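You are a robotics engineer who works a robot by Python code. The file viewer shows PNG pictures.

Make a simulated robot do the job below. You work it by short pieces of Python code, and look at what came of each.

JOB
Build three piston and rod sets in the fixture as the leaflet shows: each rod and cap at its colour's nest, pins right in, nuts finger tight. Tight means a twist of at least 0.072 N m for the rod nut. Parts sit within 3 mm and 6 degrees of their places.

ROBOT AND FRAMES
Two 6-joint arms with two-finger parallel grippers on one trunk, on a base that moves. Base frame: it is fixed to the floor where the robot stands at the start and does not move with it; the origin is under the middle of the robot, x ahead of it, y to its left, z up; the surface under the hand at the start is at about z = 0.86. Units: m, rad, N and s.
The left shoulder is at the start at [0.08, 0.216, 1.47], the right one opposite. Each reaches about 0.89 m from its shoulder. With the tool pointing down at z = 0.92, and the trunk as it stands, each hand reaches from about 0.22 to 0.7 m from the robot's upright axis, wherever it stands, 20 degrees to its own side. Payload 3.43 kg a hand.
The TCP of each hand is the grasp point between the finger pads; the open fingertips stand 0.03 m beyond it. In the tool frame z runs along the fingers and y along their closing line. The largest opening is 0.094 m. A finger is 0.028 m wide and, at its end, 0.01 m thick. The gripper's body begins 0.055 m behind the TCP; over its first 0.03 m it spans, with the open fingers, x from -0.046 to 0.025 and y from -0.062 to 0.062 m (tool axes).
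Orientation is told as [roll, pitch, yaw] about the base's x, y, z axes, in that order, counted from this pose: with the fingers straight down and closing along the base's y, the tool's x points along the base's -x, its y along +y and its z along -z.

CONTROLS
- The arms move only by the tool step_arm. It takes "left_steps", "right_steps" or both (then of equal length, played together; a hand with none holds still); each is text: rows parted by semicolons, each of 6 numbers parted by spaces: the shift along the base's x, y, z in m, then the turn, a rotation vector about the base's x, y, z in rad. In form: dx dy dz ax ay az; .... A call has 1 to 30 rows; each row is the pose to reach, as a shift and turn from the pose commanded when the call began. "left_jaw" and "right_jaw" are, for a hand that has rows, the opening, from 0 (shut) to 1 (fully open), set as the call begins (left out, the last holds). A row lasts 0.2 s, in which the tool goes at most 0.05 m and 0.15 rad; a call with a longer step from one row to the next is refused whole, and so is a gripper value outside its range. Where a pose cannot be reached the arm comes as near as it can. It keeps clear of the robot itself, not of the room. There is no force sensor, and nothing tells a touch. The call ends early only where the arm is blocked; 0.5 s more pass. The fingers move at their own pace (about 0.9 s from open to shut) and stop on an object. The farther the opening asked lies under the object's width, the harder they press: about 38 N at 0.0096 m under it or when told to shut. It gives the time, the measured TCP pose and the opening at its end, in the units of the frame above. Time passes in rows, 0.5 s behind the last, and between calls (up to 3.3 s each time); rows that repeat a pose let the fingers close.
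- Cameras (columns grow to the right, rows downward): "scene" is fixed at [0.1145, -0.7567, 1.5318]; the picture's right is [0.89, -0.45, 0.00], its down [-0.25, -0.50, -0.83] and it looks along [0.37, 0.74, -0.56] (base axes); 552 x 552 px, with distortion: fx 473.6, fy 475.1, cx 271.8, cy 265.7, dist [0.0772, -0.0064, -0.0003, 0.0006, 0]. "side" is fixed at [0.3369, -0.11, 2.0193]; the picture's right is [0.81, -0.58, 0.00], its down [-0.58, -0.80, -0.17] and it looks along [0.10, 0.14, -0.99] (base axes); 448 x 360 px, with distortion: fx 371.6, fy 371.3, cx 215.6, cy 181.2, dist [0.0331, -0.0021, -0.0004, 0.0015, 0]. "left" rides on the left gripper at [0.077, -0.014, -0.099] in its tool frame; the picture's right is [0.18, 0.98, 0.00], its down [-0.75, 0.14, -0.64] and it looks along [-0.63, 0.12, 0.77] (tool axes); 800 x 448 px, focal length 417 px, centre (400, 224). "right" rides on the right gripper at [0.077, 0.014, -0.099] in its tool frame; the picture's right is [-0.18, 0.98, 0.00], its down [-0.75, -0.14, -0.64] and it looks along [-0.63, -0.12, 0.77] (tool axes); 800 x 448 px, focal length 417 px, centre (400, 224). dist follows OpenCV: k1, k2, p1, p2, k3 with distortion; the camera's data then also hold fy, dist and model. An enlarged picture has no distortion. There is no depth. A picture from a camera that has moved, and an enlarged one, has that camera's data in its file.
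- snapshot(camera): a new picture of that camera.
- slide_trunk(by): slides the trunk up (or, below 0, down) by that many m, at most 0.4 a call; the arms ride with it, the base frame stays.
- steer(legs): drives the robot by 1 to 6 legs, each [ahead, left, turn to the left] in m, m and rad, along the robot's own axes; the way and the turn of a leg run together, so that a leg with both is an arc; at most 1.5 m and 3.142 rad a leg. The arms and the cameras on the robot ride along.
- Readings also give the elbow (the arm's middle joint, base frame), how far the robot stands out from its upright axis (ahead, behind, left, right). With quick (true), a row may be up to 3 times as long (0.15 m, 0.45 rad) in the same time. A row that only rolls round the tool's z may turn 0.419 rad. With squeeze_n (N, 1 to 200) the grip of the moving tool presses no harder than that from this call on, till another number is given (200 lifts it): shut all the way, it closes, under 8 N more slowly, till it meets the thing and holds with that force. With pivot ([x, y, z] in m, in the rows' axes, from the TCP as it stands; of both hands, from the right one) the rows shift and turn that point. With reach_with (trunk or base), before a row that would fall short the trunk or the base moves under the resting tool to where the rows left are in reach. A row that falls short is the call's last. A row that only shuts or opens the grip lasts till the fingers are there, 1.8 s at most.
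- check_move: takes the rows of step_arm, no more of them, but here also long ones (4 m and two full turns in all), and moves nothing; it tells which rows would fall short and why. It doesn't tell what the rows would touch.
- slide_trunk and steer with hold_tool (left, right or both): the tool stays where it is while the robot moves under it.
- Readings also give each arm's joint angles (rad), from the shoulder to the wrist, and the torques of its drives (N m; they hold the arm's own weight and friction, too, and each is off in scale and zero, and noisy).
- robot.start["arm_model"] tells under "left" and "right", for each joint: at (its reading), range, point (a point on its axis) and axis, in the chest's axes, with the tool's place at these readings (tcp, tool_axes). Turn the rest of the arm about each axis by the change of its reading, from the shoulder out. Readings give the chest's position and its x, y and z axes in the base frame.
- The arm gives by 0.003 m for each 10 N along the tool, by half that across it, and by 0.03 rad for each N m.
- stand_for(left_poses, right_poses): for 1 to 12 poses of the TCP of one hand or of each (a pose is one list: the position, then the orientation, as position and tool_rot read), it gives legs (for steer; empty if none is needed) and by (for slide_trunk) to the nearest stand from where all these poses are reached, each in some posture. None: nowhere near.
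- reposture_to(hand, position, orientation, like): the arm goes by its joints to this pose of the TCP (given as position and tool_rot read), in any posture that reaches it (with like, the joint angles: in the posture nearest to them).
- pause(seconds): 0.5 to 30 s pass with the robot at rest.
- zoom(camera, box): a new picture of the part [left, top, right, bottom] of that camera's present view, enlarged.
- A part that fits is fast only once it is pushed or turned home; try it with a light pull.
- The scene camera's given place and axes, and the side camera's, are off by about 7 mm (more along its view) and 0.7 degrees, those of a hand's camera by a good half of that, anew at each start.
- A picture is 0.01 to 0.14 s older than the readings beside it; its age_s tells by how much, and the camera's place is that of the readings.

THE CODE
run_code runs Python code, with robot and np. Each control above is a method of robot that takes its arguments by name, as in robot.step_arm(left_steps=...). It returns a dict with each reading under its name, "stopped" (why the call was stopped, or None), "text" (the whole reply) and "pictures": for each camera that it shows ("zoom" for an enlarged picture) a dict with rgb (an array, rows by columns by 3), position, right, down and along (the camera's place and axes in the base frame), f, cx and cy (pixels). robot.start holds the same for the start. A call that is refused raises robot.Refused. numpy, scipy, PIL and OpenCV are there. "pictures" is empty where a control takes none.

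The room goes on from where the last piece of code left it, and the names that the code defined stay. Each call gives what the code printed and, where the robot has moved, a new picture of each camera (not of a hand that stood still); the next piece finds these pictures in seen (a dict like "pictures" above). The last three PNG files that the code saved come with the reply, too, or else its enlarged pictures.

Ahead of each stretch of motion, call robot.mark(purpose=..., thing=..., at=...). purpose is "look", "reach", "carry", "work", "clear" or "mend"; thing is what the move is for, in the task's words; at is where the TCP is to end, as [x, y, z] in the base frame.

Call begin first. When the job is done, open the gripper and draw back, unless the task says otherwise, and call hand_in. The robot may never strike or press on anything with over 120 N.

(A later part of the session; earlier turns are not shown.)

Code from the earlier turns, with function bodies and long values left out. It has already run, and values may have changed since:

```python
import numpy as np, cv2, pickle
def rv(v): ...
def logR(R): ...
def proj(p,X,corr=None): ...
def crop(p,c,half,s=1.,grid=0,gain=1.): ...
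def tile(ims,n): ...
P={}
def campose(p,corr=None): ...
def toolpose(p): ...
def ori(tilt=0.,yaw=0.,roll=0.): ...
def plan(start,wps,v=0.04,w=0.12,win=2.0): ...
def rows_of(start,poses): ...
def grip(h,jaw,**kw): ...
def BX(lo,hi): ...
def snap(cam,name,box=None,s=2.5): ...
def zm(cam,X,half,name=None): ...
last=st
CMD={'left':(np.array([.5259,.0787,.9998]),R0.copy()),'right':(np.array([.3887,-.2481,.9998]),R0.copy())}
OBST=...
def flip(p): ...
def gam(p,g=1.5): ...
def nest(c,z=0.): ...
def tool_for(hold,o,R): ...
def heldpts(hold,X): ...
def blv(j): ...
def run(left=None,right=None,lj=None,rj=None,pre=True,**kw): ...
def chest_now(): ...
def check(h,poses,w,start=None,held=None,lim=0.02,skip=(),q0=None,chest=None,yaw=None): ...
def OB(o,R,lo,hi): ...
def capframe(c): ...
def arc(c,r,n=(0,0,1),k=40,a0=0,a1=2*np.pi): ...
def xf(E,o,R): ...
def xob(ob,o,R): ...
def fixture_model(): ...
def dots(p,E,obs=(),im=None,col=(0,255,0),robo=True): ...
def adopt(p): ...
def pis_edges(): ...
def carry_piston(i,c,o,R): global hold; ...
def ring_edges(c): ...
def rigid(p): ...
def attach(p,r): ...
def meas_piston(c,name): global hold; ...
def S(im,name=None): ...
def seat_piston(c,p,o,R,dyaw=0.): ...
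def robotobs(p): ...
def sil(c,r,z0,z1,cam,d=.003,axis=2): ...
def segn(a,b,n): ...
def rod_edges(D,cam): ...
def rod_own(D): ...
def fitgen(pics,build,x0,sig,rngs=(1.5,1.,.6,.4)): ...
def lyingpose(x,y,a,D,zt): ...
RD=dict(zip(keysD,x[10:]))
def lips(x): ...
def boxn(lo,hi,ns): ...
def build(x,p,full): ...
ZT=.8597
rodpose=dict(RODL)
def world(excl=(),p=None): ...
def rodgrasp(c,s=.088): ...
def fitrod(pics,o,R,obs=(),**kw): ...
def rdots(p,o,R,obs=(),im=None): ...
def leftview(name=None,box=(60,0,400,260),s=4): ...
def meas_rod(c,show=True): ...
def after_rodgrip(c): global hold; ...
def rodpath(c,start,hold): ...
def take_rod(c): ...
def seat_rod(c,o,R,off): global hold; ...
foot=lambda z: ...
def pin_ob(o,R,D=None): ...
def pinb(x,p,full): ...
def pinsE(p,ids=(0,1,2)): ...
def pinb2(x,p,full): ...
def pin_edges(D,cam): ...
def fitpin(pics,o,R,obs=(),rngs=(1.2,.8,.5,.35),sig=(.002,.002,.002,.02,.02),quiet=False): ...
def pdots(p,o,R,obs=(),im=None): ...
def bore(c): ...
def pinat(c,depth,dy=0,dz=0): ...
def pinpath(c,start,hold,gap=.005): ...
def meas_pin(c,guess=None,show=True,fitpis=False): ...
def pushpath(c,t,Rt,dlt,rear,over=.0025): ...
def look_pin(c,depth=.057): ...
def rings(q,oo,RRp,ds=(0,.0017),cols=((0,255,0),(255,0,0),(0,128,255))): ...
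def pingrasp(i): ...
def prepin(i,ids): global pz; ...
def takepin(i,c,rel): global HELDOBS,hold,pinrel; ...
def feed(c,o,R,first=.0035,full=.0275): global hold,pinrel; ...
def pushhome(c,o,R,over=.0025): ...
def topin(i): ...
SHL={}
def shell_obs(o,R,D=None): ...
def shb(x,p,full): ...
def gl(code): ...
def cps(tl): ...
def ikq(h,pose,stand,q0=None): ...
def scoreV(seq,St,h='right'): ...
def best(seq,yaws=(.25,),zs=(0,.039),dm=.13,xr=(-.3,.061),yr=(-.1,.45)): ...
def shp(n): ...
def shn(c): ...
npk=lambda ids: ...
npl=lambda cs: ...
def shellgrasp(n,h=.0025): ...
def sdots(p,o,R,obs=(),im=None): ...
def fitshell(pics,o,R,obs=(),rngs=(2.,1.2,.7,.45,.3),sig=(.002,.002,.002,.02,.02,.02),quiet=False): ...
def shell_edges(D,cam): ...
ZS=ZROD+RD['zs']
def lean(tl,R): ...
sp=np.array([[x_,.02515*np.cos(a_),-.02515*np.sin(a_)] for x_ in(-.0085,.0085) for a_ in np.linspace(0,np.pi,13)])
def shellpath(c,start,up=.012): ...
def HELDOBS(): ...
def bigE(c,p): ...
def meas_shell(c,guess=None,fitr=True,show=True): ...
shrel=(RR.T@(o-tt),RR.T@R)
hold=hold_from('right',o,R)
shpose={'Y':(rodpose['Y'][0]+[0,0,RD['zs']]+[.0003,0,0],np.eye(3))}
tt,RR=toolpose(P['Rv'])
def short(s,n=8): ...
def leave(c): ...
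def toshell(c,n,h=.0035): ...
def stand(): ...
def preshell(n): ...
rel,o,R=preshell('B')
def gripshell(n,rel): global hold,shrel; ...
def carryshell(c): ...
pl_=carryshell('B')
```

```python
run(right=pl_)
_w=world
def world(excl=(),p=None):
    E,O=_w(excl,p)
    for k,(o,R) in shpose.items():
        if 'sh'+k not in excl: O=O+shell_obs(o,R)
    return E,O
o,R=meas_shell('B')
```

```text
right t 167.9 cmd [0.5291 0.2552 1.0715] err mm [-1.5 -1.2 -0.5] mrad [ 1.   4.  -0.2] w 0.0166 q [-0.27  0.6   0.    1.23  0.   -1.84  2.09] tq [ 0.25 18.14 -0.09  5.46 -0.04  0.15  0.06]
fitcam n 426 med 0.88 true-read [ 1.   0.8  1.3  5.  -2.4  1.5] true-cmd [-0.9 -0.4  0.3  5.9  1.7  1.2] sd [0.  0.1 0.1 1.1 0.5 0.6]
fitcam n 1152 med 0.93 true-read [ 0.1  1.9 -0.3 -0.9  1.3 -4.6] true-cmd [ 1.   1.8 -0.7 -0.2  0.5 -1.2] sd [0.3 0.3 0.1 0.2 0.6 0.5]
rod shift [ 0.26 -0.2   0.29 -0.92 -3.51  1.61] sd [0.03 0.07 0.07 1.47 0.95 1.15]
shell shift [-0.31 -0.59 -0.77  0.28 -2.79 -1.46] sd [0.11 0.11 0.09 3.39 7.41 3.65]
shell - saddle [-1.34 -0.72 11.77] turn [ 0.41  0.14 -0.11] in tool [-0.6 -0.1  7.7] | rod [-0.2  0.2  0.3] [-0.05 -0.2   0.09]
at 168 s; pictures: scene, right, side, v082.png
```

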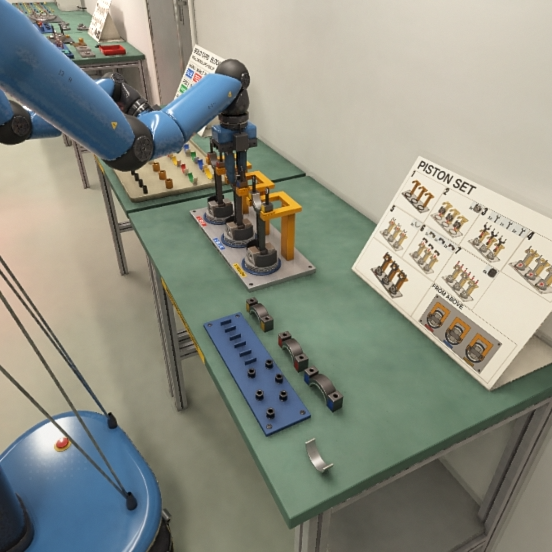

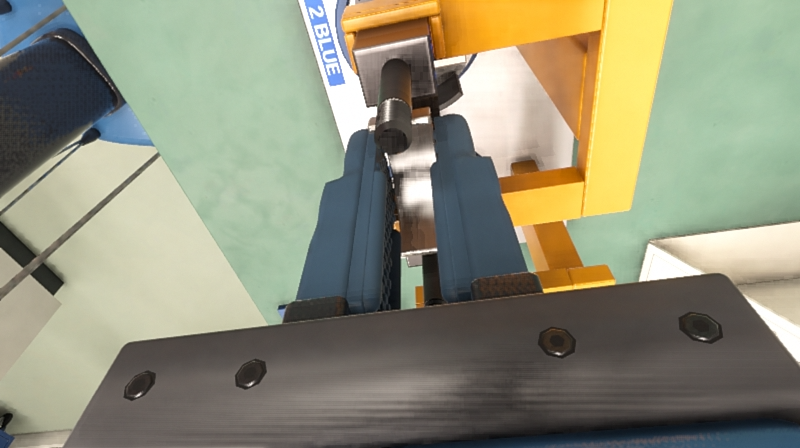

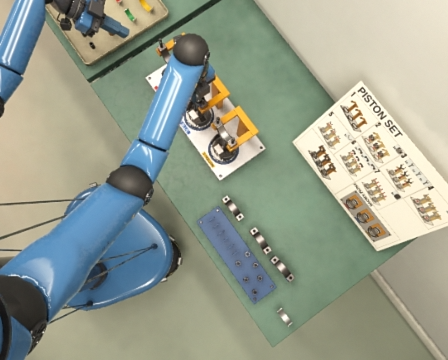

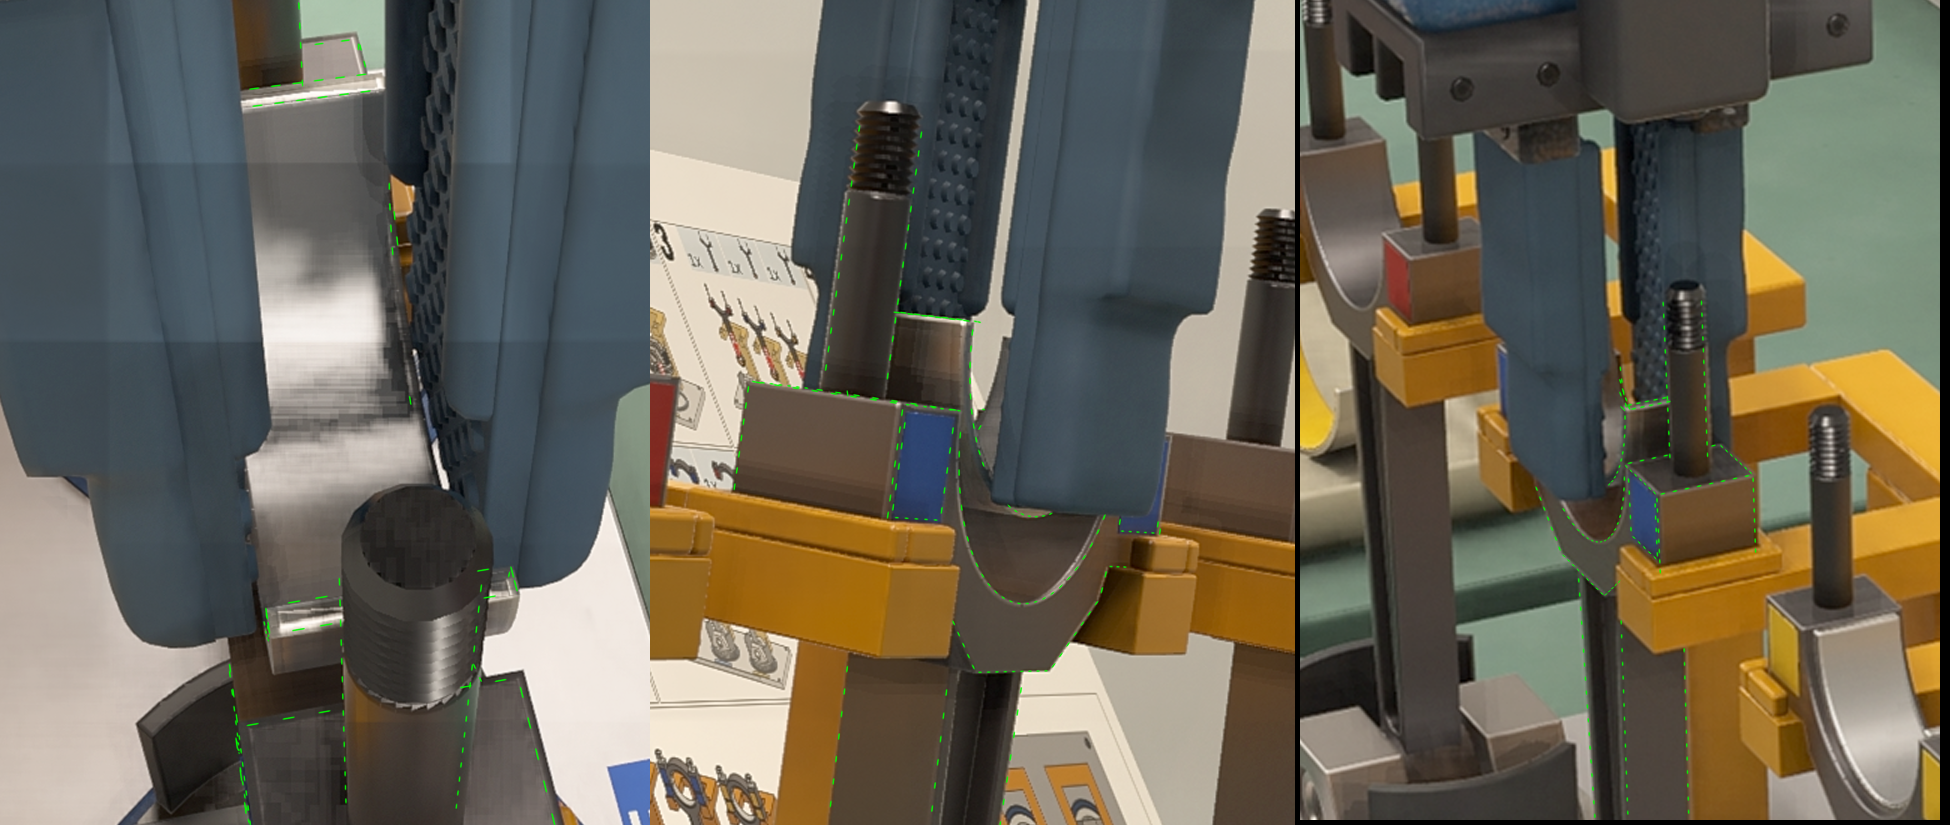

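```python
def setshell(c,o,R):
    tt,RR=toolpose(P['Rv']); rel=RR.T@(o-tt); ro,Rr=rodpose[c]; d=o-ro-Rr@[0,0,RD['zs']]
    gap=max(0,.03-rel[2]-np.sqrt(.0254**2-(.014+abs(rel[0]))**2)); print('gap',gap)
    t,Rt=CMD['right']; mv=np.array([-d[0],-d[1],-d[2]+gap-.0002])
    run(right=[(t+mv*[f1,f1,f2],Rt) for f1,f2 in((.8,.3),(1,.62),(1,.87),(1,1))])
    robot.mark(purpose='clear',thing='shell',at=(t+mv+[-.05,0,.012]).tolist())
    grip('right',.29)
    o,R=meas_shell(c,guess=(ro+Rr@[0,0,RD['zs']],Rr),fitr=False); shpose[c]=(o,R)
    for j,b_ in enumerate(shell_obs(o,R)): OBST['s%s%d'%(c,j)]=b_
    tt,RR=toolpose(P['Rv']); CMD['right']=(tt,CMD['right'][1])
setshell('B',o,R)
pl_=toshell('B','A',h=.0028); print(robot.check_move(right_steps=rows_of(CMD['right'],pl_))['text'])
```

```text
gap 0.0015194018792911157
right t 168.7 cmd [0.5305 0.2559 1.0611] err mm [ 0.3 -1.2  0.9] mrad [ 3.   2.  -0.2] w 0.0166 q [-0.27  0.61  0.    1.2   0.   -1.81  2.09] tq [ 0.92 16.26 -0.07  4.99 -0.12 -0.13  0.03]
right t 169.6 cmd [0.5305 0.2559 1.0611] err mm [ 0.2 -1.7 -1.5] mrad [-6.   3.   1.8] w 0.0278 q [-0.27  0.61  0.    1.19 -0.   -1.8   2.09] tq [ 0.39 17.49 -0.05  5.55  0.02  0.12  0.05]
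fitcam n 526 med 0.89 true-read [-0.1  1.2  1.2  5.8 -3.5 -1.7] true-cmd [-0.4 -0.3  0.1  0.1  0.8 -0.8] sd [0.  0.  0.1 0.7 0.7 0.7]
fitcam n 1088 med 0.80 true-read [-0.3  1.8 -0.2 -2.   0.2 -4. ] true-cmd [ 0.6  1.9 -0.8 -0.5 -0.  -1.1] sd [0.3 0.3 0.1 0.2 0.6 0.5]
shell shift [ 0.49 -0.39 -0.   -1.79  8.42 -1.57] sd [0.07 0.1  0.07 2.58 4.22 2.13]
shell - saddle [ 0.49 -0.39 -0.  ] turn [-0.1   0.48 -0.09] in tool [-1.  -0.   8.7] | rod [-0.2  0.2  0.3] [-0.05 -0.2   0.09]
25 rows; ik err 0.0000 margin 0.16 maxdq 0.16 q [ 1.09  0.45  0.    0.92 -0.   -1.37  0.7 ] | finger-table 2.8@25, finger-rodBB4 2.9@1, finger-rodBB5 3.0@1, finger-rodBB10 3.1@1, finger-rodBB11 3.4@1, finger-rodBB3 4.3@1, finger-rodBB9 4.4@1, finger-sB10 4.7@5, finger-sB11 4.7@5, finger-rodBB7 5.2@5, finger-sB4 5.3@1, finger-sB8 5.3@1, finger-sB3 5.3@1, finger-sB7 5.4@1, finger-sB2 5.5@3, finger-shA7 5.7@25, finger-shA4 5.7@25, finger-shA3 5.7@24, finger-shA8 5.7@24, finger-shA6 5.7@25, finger-shA5 5.7@25, finger-rodBB0 5.8@1, finger-sB6 5.8@1, finger-sB5 5.9@1, finger-sB1 6.0@3, finger-rodBB12 6.1@5, finger-shA2 6.2@25, finger-shA9 6.2@25, finger-rodBB6 6.4@1, finger-sB9 6.5@1
[0.18 0.16 0.14 0.13 0.14 0.18 0.22 0.24 0.26 0.27 0.29 0.3  0.31 0.32 0.32 0.32 0.32 0.34 0.36 0.34 0.29 0.25 0.23 0.21 0.2 ]
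every row is in reach
at 170 s; pictures: scene, right, side, v083.png
```

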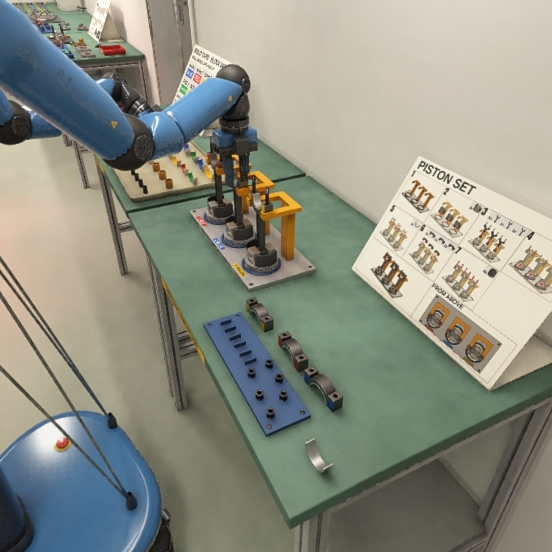

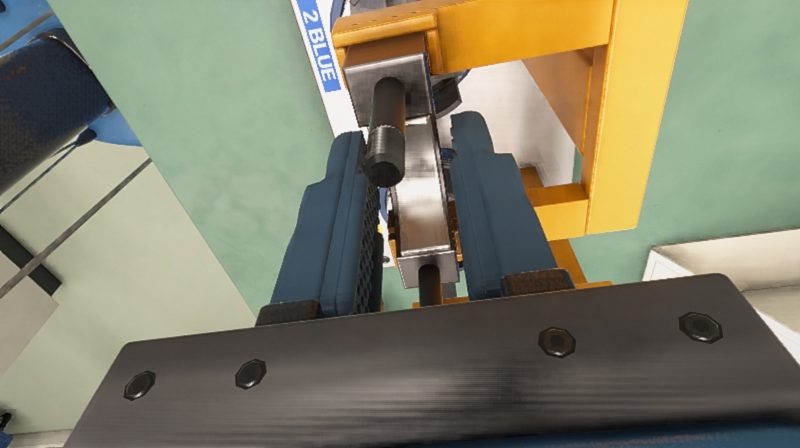

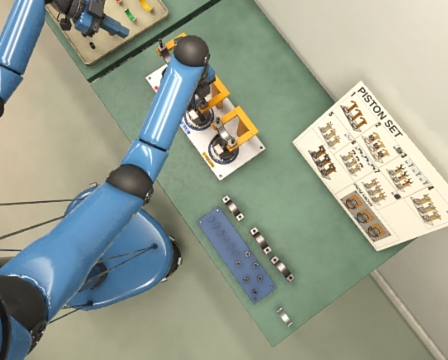

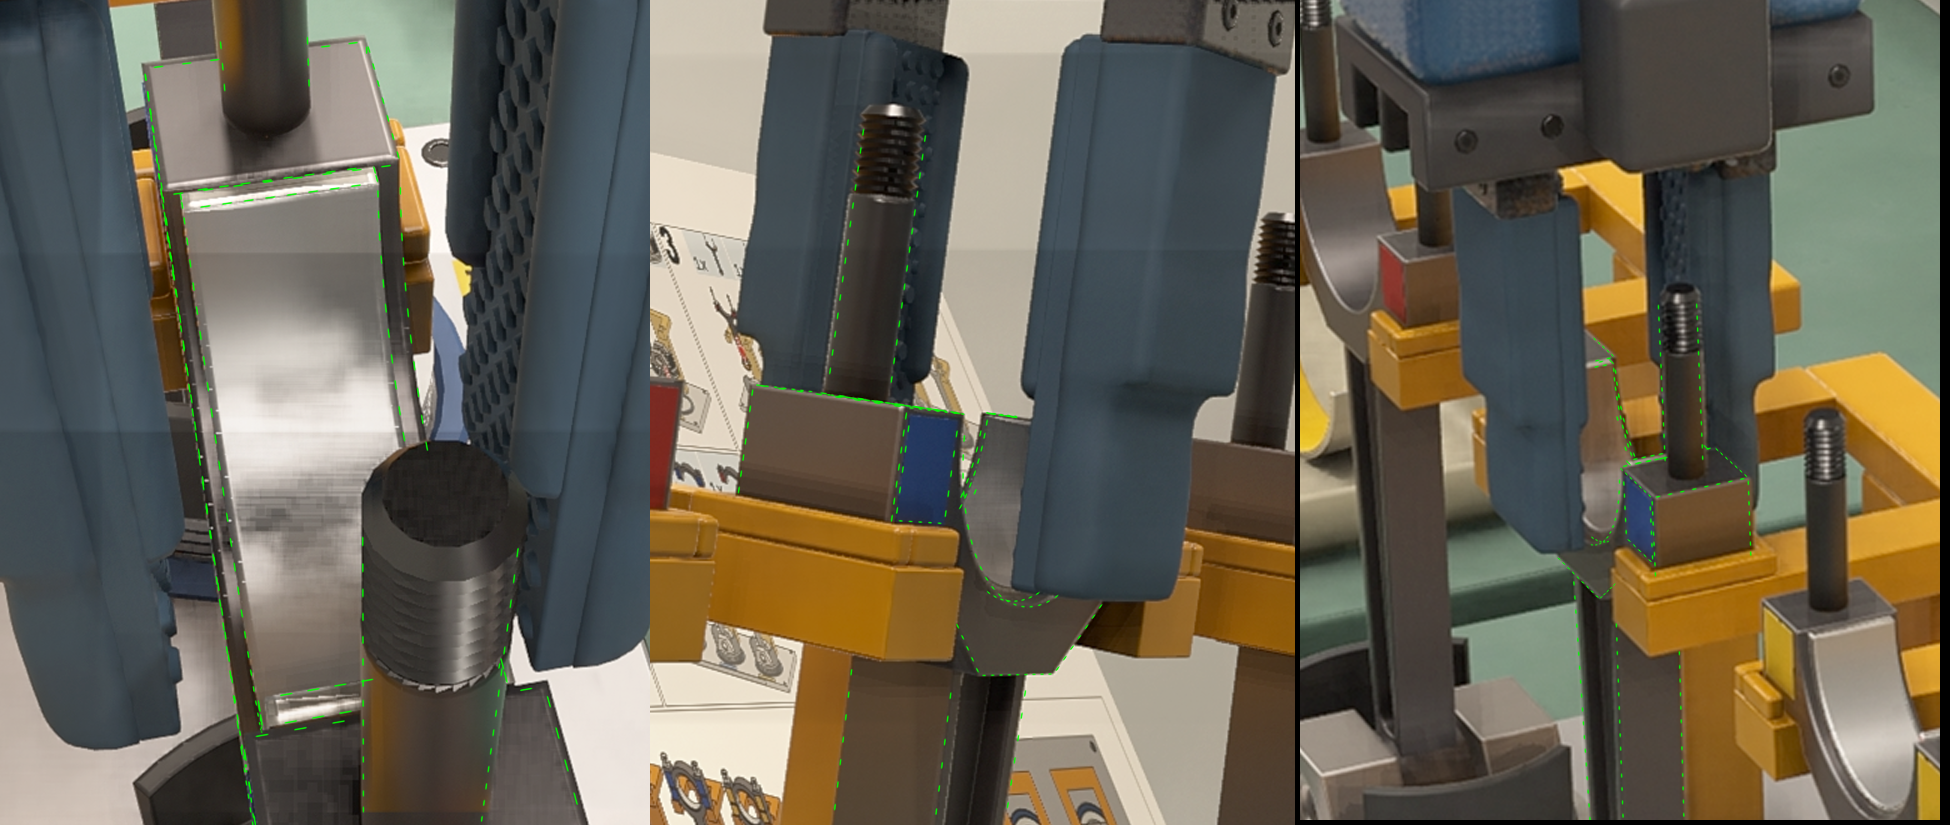

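```python
run(right=pl_)
rel,o,R=preshell('A')
```

```text
right t 174.9 cmd [ 0.3812 -0.3911  0.8925] err mm [-0.1 -1.  -1.4] mrad [-1.9 -2.1 -0.2] w 0.0278 q [ 1.09  0.45  0.    0.91  0.   -1.36  0.7 ] tq [ 0.61 14.78 -0.04  5.41  0.05 -0.04  0.01]
shell shift [-0.19 -0.27  0.67 -0.11  3.68  8.28] sd [0.07 0.15 0.23 2.67 3.68 1.88]
shell in tool [ 1.18 -0.14  5.95] by readings [1.05 0.05 6.02] [ 0.29  0.15 -0.47]
at 175 s; pictures: scene, right, side, v084.png
```

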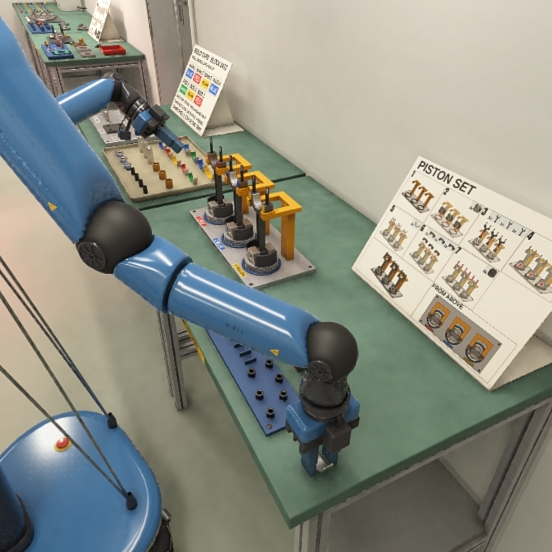

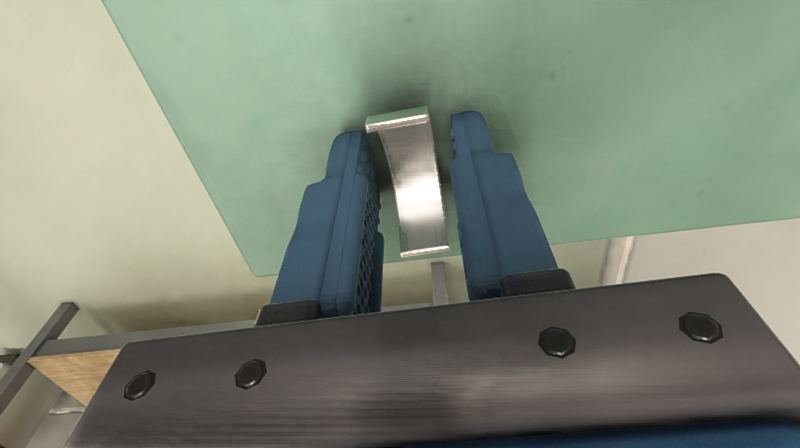

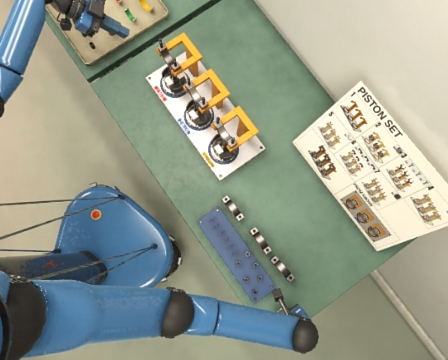

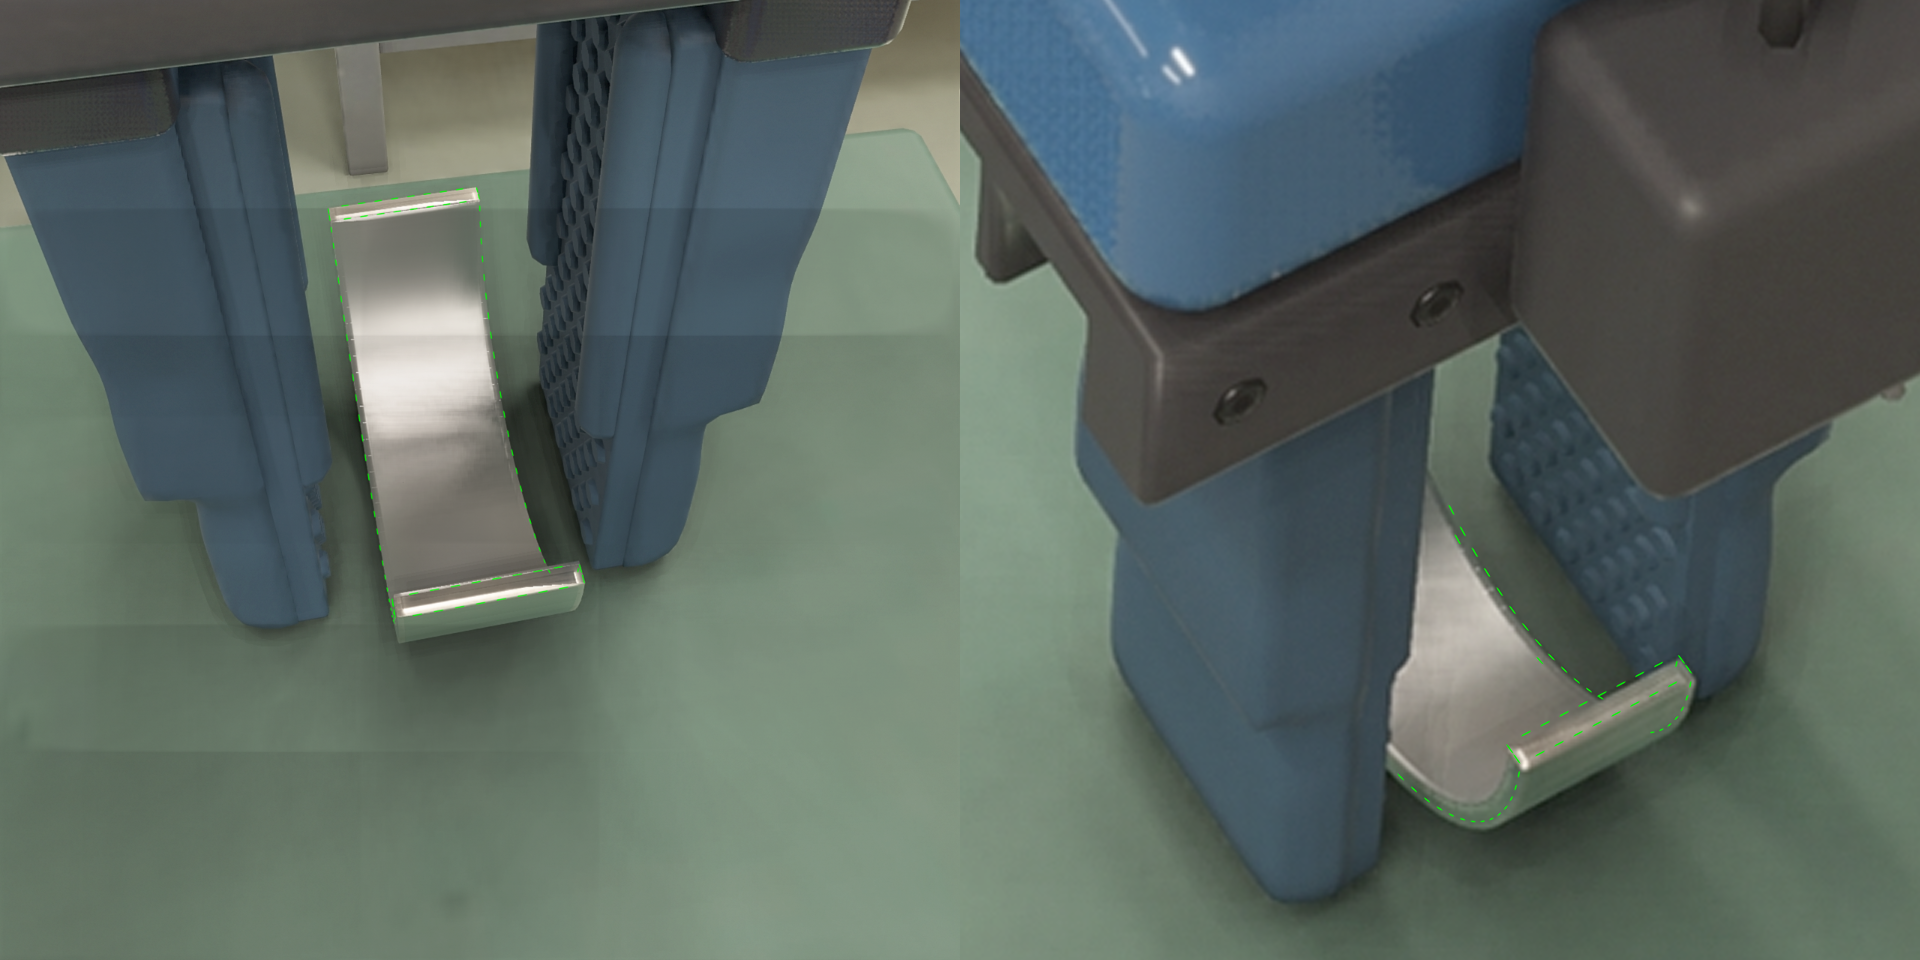

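```python
gripshell('A',np.array([.00085,0,.007])); pl_=carryshell('R')
run(right=pl_)
o,R=meas_shell('R')
```

```text
right t 176.0 cmd [ 0.3812 -0.3911  0.8925] err mm [ 0.3 -0.9 -1. ] mrad [-2.  -0.1 -0.2] w 0.0168 q [ 1.09  0.46  0.    0.91 -0.   -1.36  0.7 ] tq [ 0.01 15.7  -0.06  5.07 -0.03  0.11  0.09]
shell shift [ -0.06   0.52   0.91 -10.11  -1.54   3.53] sd [0.15 0.31 0.48 7.19 5.41 5.66]
shell in tool [1.32 0.16 6.09]
28 rows; ik err 0.0000 margin 0.26 maxdq 0.16 q [-0.46  0.96  0.    0.56  0.   -1.52  2.28] | held-table 2.0@1, held-rodBR7 3.6@28, held-rodBR1 3.6@28, finger-table 4.4@1, held-studRR 4.9@26, held-studLR 4.9@26
[0.21 0.24 0.28 0.33 0.36 0.33 0.3  0.28 0.28 0.27 0.27 0.26 0.26 0.25 0.24 0.24 0.24 0.24 0.26 0.28 0.3  0.29 0.23 0.19 0.15 0.11 0.07 0.06]
every row is in reach 28
right t 182.1 cmd [0.5302 0.3898 1.0718] err mm [-0.6 -1.6 -0.2] mrad [-7.   2.  -2.2] w 0.0168 q [-0.46  0.96  0.    0.58 -0.   -1.54  2.28] tq [ 0.43 21.98 -0.07  5.33 -0.06  0.16  0.05]
fitcam n 406 med 0.81 true-read [1.4 0.8 0.3 2.5 0.4 0.2] true-cmd [ 0.7 -0.4 -0.2 -5.   2.8 -2. ] sd [0.  0.1 0.1 0.7 0.6 0.7]
fitcam n 1169 med 0.76 true-read [-0.4  2.3 -0.3 -1.8 -0.5 -3.2] true-cmd [ 0.4  2.3 -0.8 -0.2 -0.8 -0.4] sd [0.2 0.2 0.1 0.2 0.5 0.4]
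rod shift [ 0.02 -0.36  0.18  1.88 -0.38 -1.85] sd [0.04 0.06 0.06 1.29 0.95 1.2 ]
shell shift [-0.28 -0.55  0.02  4.3   4.53 -2.64] sd [0.13 0.1  0.09 3.11 8.94 4.23]
shell - saddle [ 0.37 -0.54 12.14] turn [-0.15  0.44 -0.16] in tool [-0.1 -0.1  7.2] | rod [0.6 0.  0.2] [ 0.11 -0.02 -0.11]
at 182 s; pictures: scene, right, side, v085.png, v086.png
```

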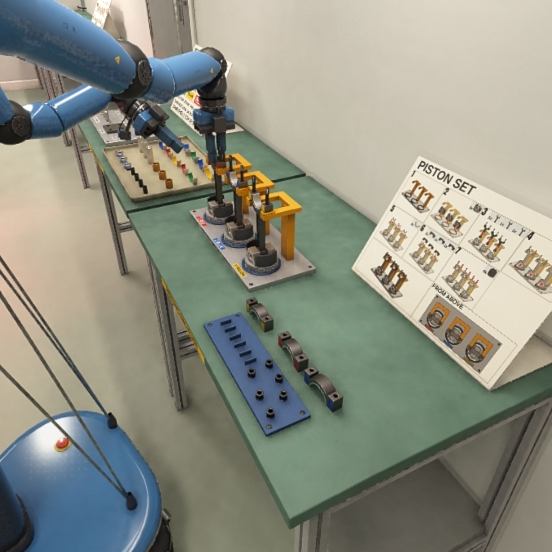

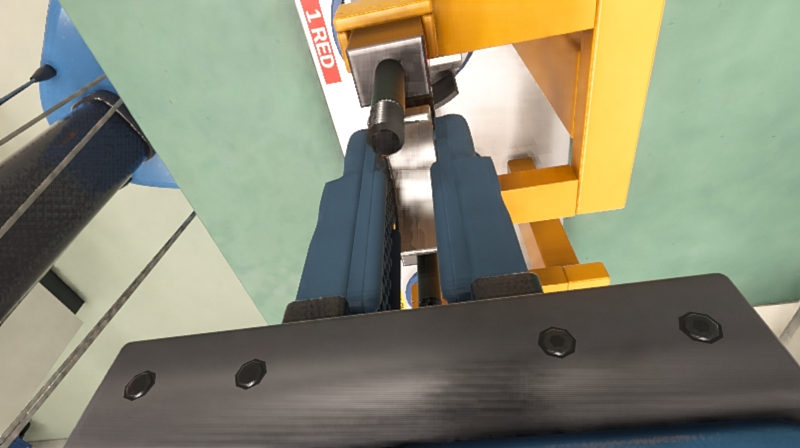

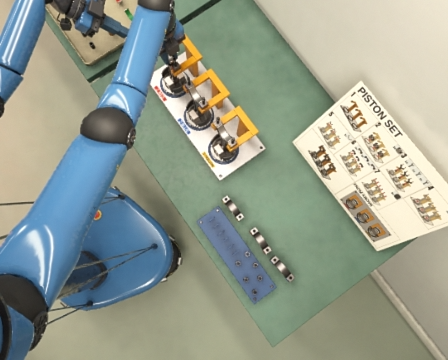

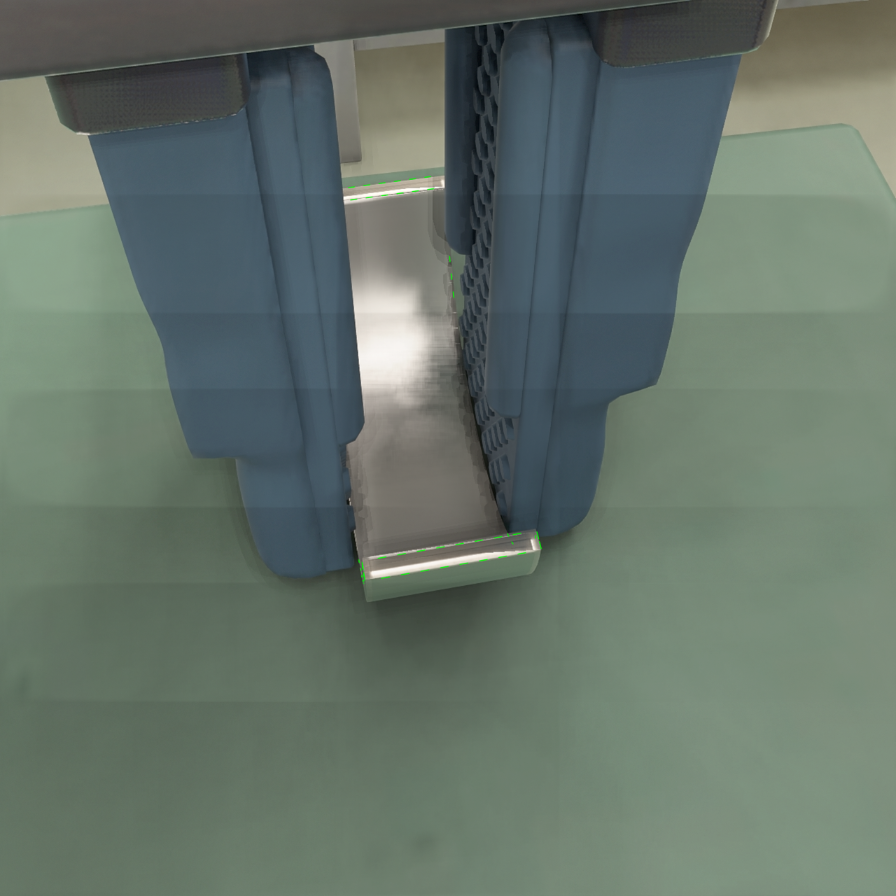

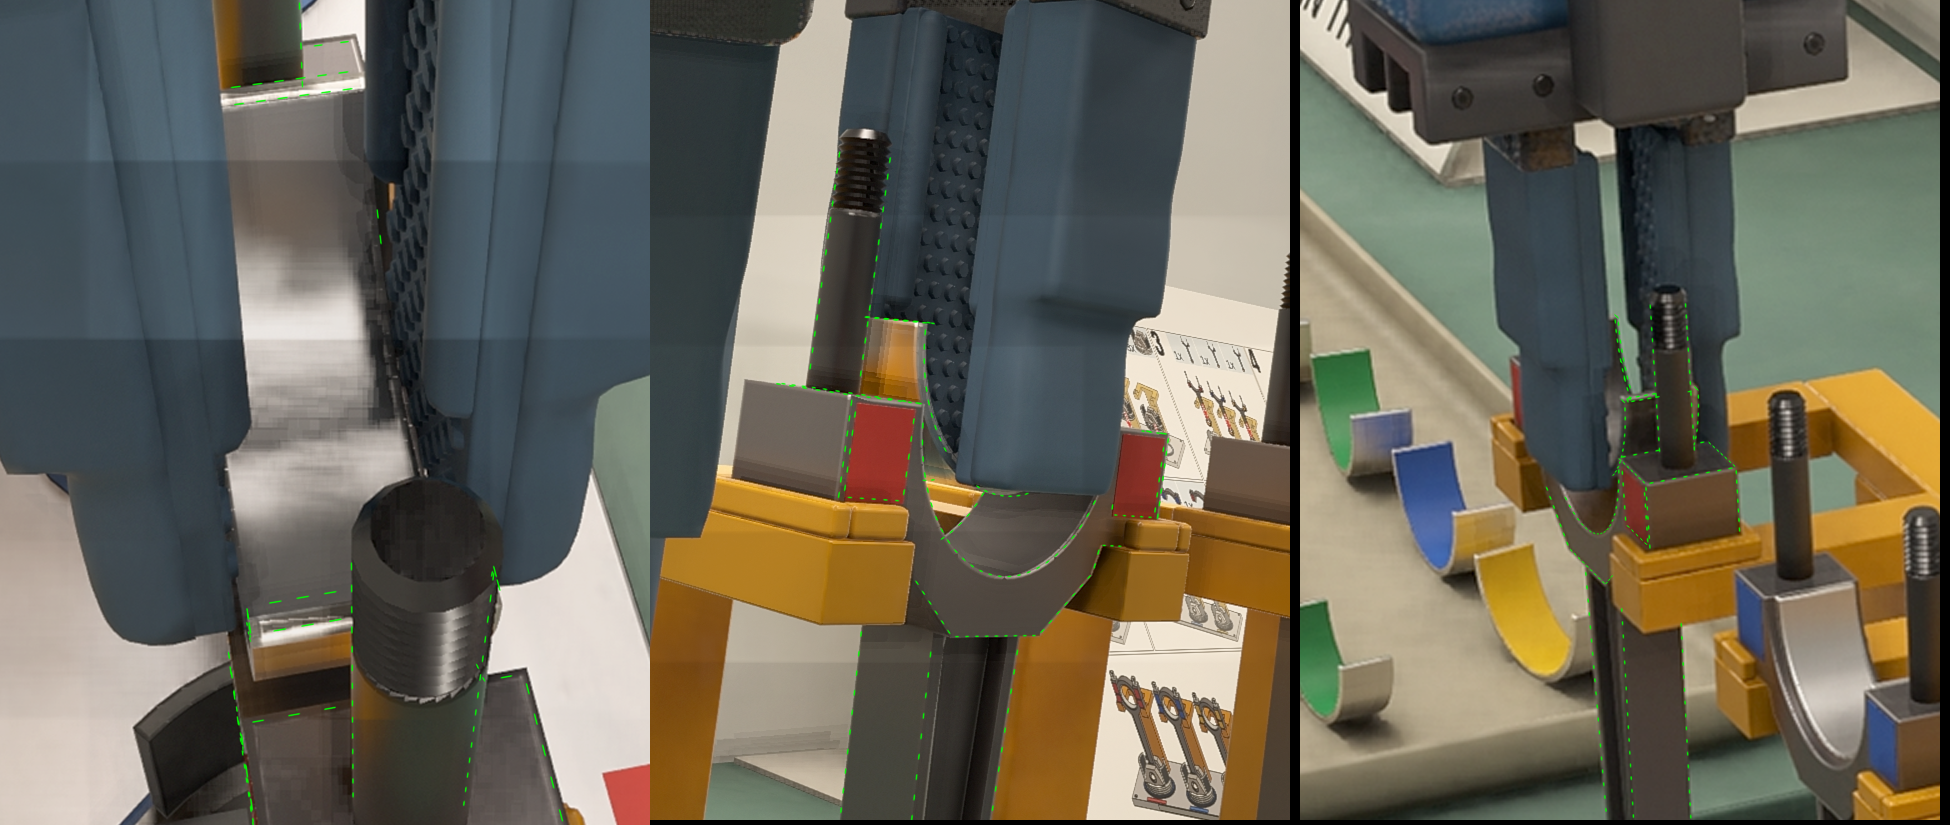

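```python
o=o+[0,.0003,-.0002]
setshell('R',o,R)
ca=snap('scene','CapSc',[238,288,352,420],6); cb=snap('side','CapSd',[215,188,302,290],6)
S(tile([cv2.resize(gam(ca,1.3)['rgb'],None,fx=1.3,fy=1.3),cv2.resize(gam(cb,1.3)['rgb'],None,fx=1.6,fy=1.6)],2))
```

```text
gap 0.001585594639534383
right t 183.1 cmd [0.5299 0.3901 1.0612] err mm [-0.9 -2.7  0.4] mrad [-7.   0.  -2.2] w 0.0168 q [-0.46  0.97  0.    0.52 -0.   -1.49  2.28] tq [-0.14 20.21 -0.07  5.    0.19  0.18  0.05]
right t 183.9 cmd [0.5299 0.3901 1.0612] err mm [ 0.9 -1.  -0.3] mrad [-7.   0.  -2.2] w 0.0275 q [-0.46  0.97  0.    0.52 -0.   -1.49  2.28] tq [ 0.36 21.7  -0.08  5.54  0.    0.05  0.06]
fitcam n 533 med 0.91 true-read [ 0.3  0.5 -0.1  2.   0.3 -2.4] true-cmd [ 0.6 -0.1 -0.7 -4.2  0.5 -3.6] sd [0.  0.1 0.1 0.6 0.7 0.6]
fitcam n 1113 med 0.72 true-read [ 0.1  1.7 -0.5 -0.9 -0.2 -3. ] true-cmd [ 0.9  1.7 -0.8 -0.2 -1.1 -0.6] sd [0.3 0.3 0.1 0.2 0.6 0.5]
shell shift [-0.21 -0.33 -0.07  1.34  9.5  -5.76] sd [0.05 0.09 0.08 2.88 3.54 1.72]
shell - saddle [-0.21 -0.33 -0.07] turn [ 0.08  0.54 -0.33] in tool [-0.4 -0.2  8.3] | rod [0.6 0.  0.2] [ 0.11 -0.02 -0.11]
at 184 s; pictures: scene, right, side, v087.png, v088.png
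```

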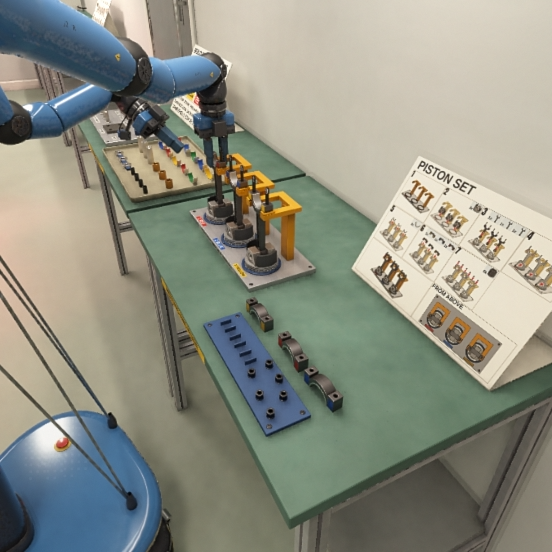

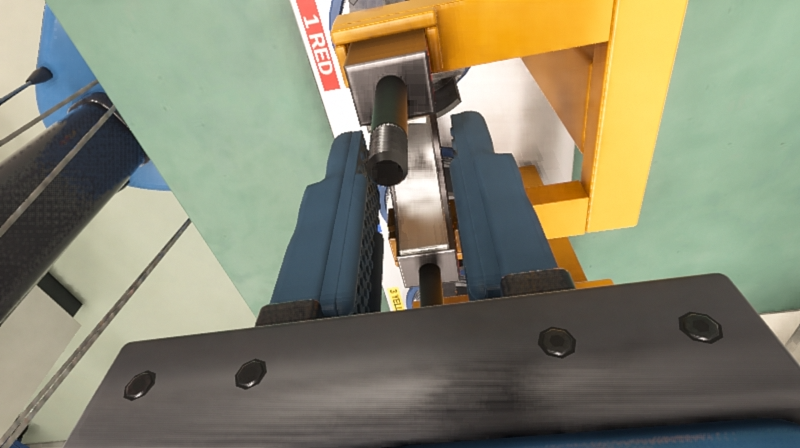

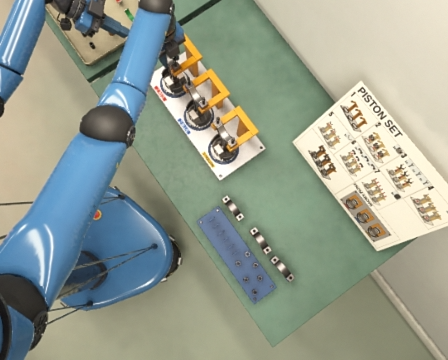

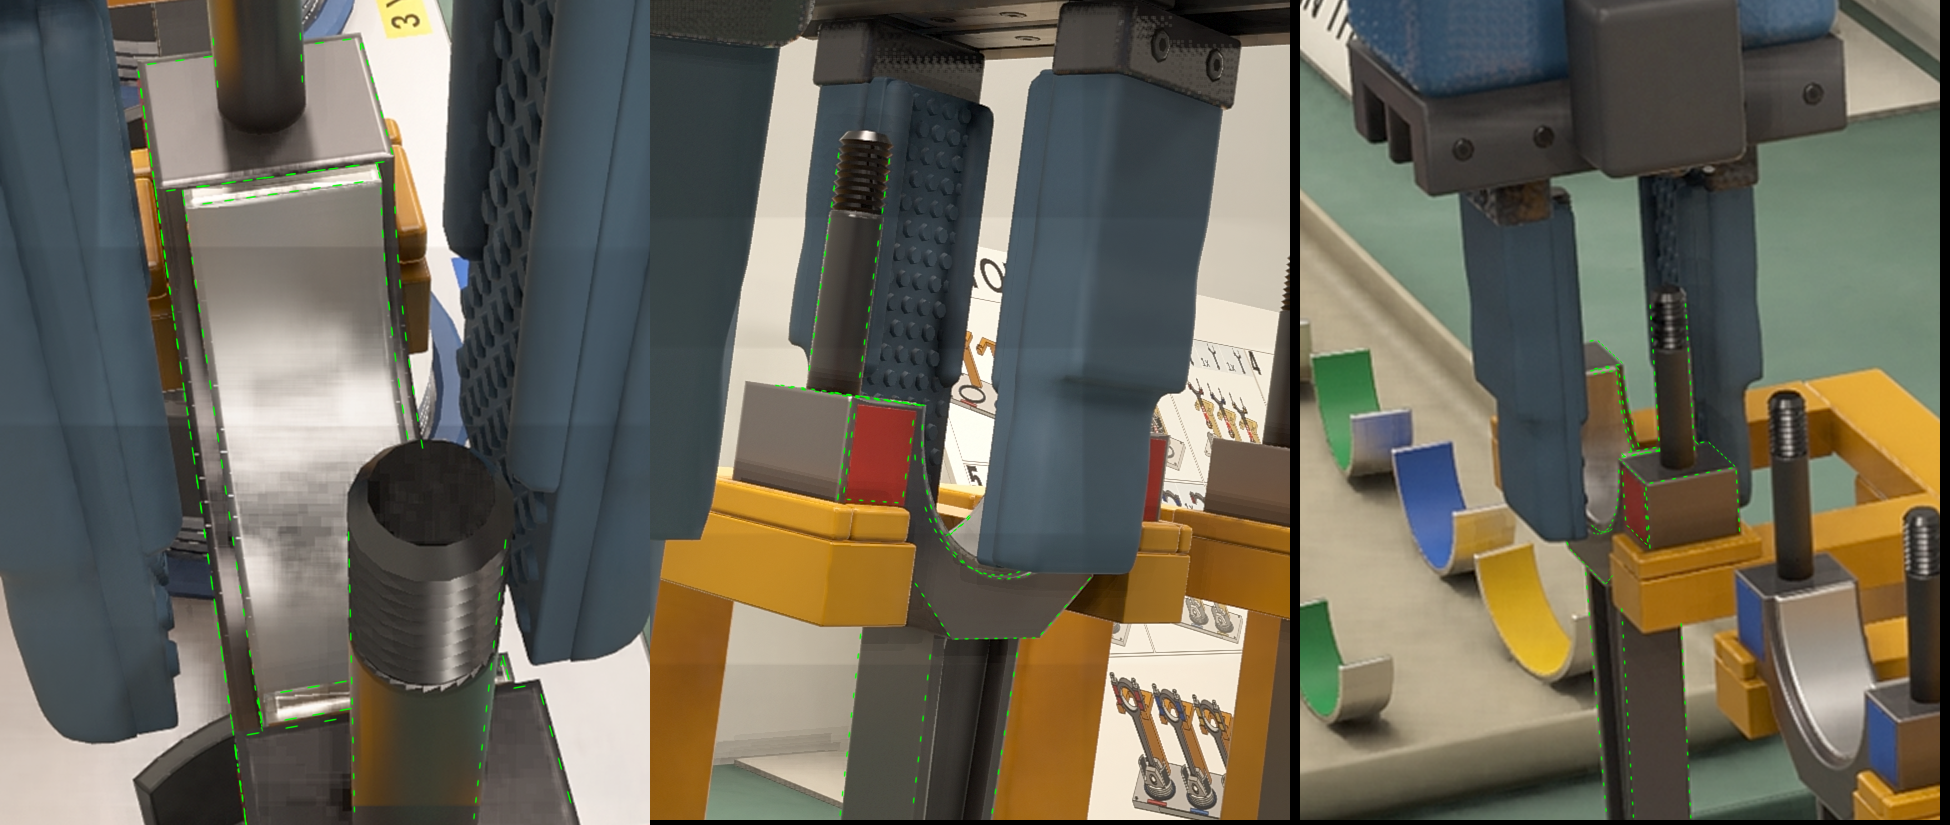

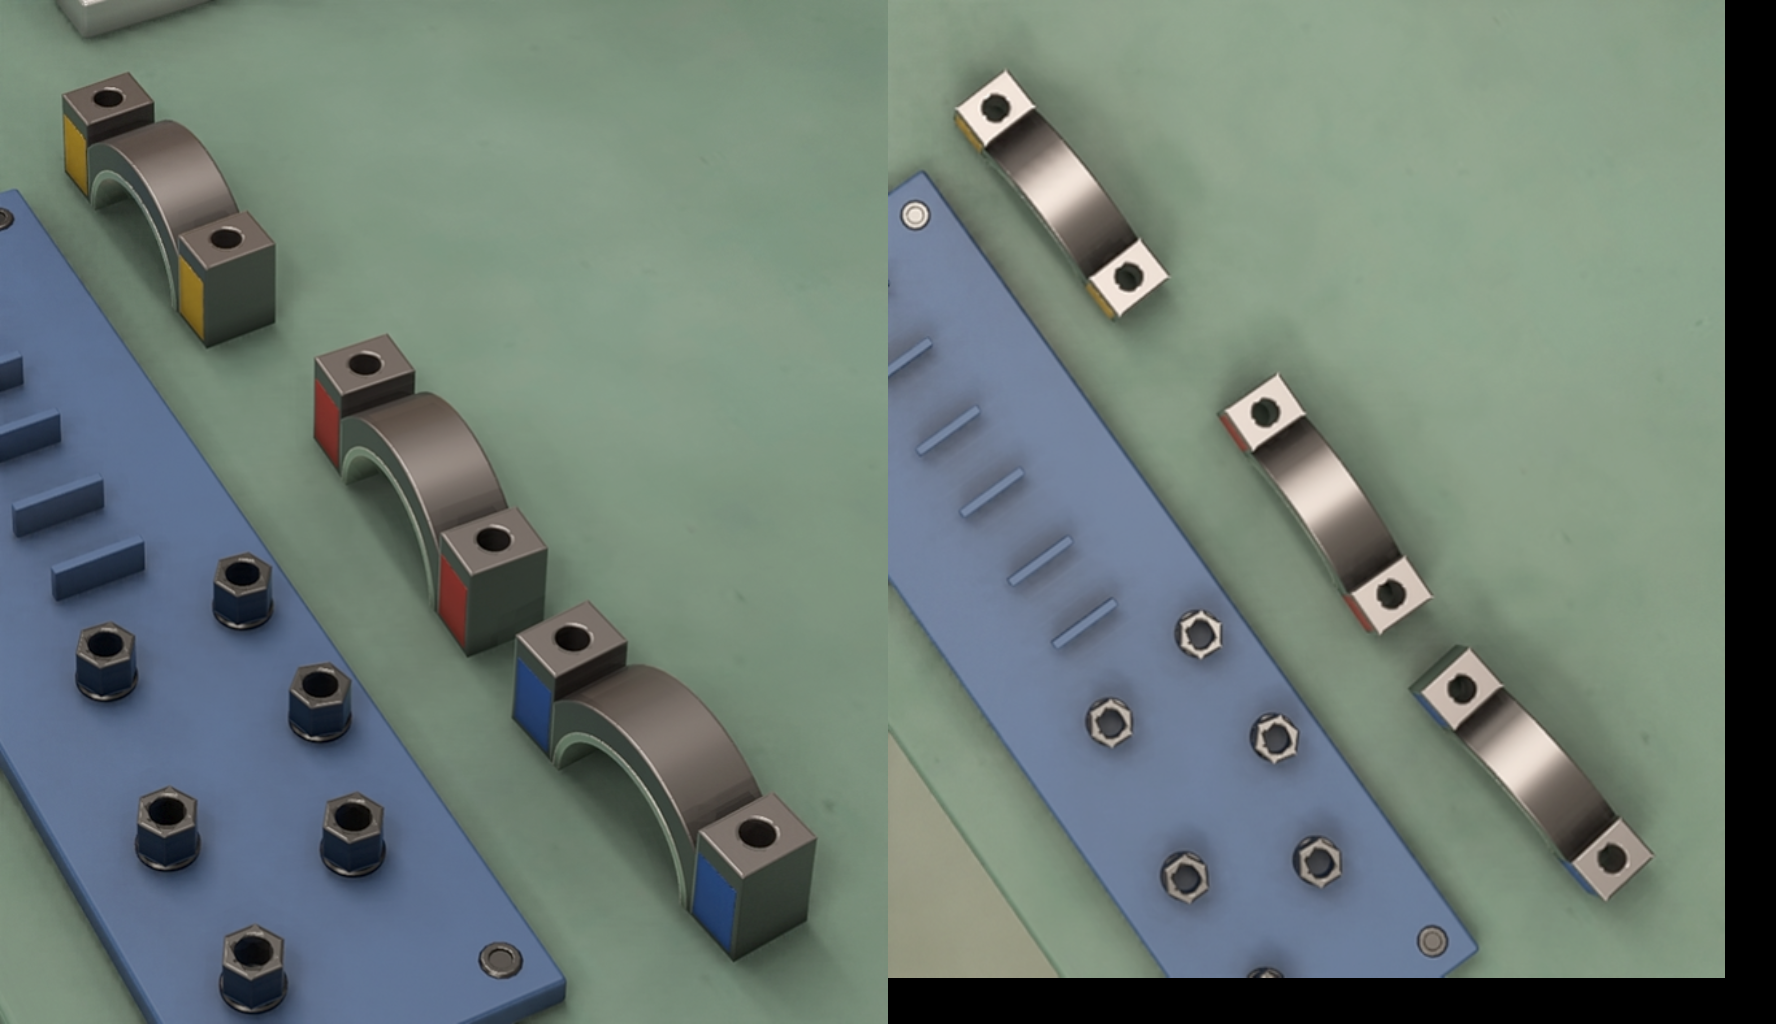

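```python
CD=dict(t=.01045,w=.0418,wi=.026,hb=.028,ro=.033,ri=.0254,yh=.03407,rh=.0042,m0=.002,m1=.021,mw=.0066)
def yarc(x,r,n,a0,a1):
    t=np.linspace(a0,a1,n); return np.c_[np.full(n,x),r*np.cos(t),r*np.sin(t),np.zeros(n),-np.sin(t),np.cos(t)]
def cap_edges(D,cam):
    t,w,wi,hb=D['t'],D['w'],D['wi'],D['hb']; sx=np.sign(cam[0]); E=[]; zi=np.sqrt(D['ro']**2-wi**2)
    for s in(1,-1):
        for x in(t,-t):
            E+=[segn([x,s*w,.001],[x,s*w,hb-.001],10),segn([x,s*(wi+.001),hb],[x,s*(w-.001),hb],6),segn([x,s*(wi+.001),0],[x,s*(w-.001),0],6),segn([x,s*wi,zi+.001],[x,s*wi,hb-.001],3)]
        for y,z in((w,hb),(w,0),(wi,hb),(D['ri'],0)): E.append(segn([-t+.001,s*y,z],[t-.001,s*y,z],7))
        E.append(arc([0,s*D['yh'],hb],D['rh'],(0,0,1),14))
        y0,y1=s*(D['yh']-D['mw']),s*(D['yh']+D['mw']); x=sx*t
        E+=[segn([x,y0,D['m0']],[x,y0,D['m1']],7),segn([x,y1,D['m0']],[x,y1,D['m1']],7),segn([x,y0,D['m0']],[x,y1,D['m0']],5),segn([x,y0,D['m1']],[x,y1,D['m1']],5)]
    for x in(t,-t): E.append(yarc(x,D['ro'],22,.72,np.pi-.72))
    E+=[yarc(sx*t,D['ri'],28,.1,np.pi-.1),yarc(sx*.0085,.0231,28,.1,np.pi-.1),yarc(-sx*.0085,.0231,28,.1,np.pi-.1)]
    return np.vstack(E)
def cap_obs(o,R,D=None):
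    D=D or CD; e=.0002; out=[OB(o,R,[-D['t']+e,min(s*D['wi'],s*(D['w']-e)),e],[D['t']-e,max(s*D['wi'],s*(D['w']-e)),D['hb']-e]) for s in(1,-1)]; rm=(D['ro']+D['ri'])/2
    for a_ in (np.arange(12)+.5)*np.pi/12:
        out.append(xob(('box',np.array([0,rm*np.cos(a_),rm*np.sin(a_)]),np.array([D['t']-e,rm*np.pi/24,(D['ro']-D['ri'])/2-.0004]),rv([a_-np.pi/2,0,0])),o,R))
        out.append(xob(('box',np.array([0,.0243*np.cos(a_),.0243*np.sin(a_)]),np.array([.0083,.003,.0009]),rv([a_-np.pi/2,0,0])),o,R))
    return out
CAPL={c:(capframe(c)[0],rv([0,0,np.radians(capframe(c)[1])])) for c in 'YBR'}
keys=list(CD); kk=len(keys)
def capb(x,p,full):
    D=dict(zip(keys,x[:kk])); E=[];O=[]
    for i,c in enumerate('YBR'):
        o0,Rc=CAPL[c]; v=x[kk+4*i:]; o=o0+v[:3]; R=rv([0,0,v[3]])@Rc
        E.append(xf(cap_edges(D,Rc.T@(campose(p)[0]-o0)),o,R)); O+=cap_obs(o,R,D) if full else []
    return np.vstack(E),O+[BX([.2,-.5,.8],[.9,.6,ZT-.002])]+[OBST['nut%d'%i] for i in range(1,7)]
xc=np.r_[[CD[k] for k in keys],np.zeros(12)]; sg=[.0002,.0003,.001,.001,.001,.0002,.0002,.0005,.001,.001,.0003]+[.001,.001,.0005,.01]*3
xc,sd=fitgen([ca,cb],capb,xc,sg,(1.3,.9,.6,.5)); print(dict(zip(keys,(1000*xc[:kk]).round(2))),(1000*xc[kk:]).round(2))
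a=crop(gam(ca,1.3),(340,390),(320,370),2.5); S(dots(a,*capb(xc,a,True)))
```

```text
{'t': np.float64(10.4), 'w': np.float64(41.79), 'wi': np.float64(26.52), 'hb': np.float64(28.1), 'ro': np.float64(33.03), 'ri': np.float64(25.39), 'yh': np.float64(34.02), 'rh': np.float64(4.1), 'm0': np.float64(0.24), 'm1': np.float64(22.22), 'mw': np.float64(6.99)} [ 0.11  0.01 -0.77  0.19  0.05  0.06 -0.95 -4.76  0.24 -0.22 -0.52  0.24]
at 184 s; pictures: v089.png
```

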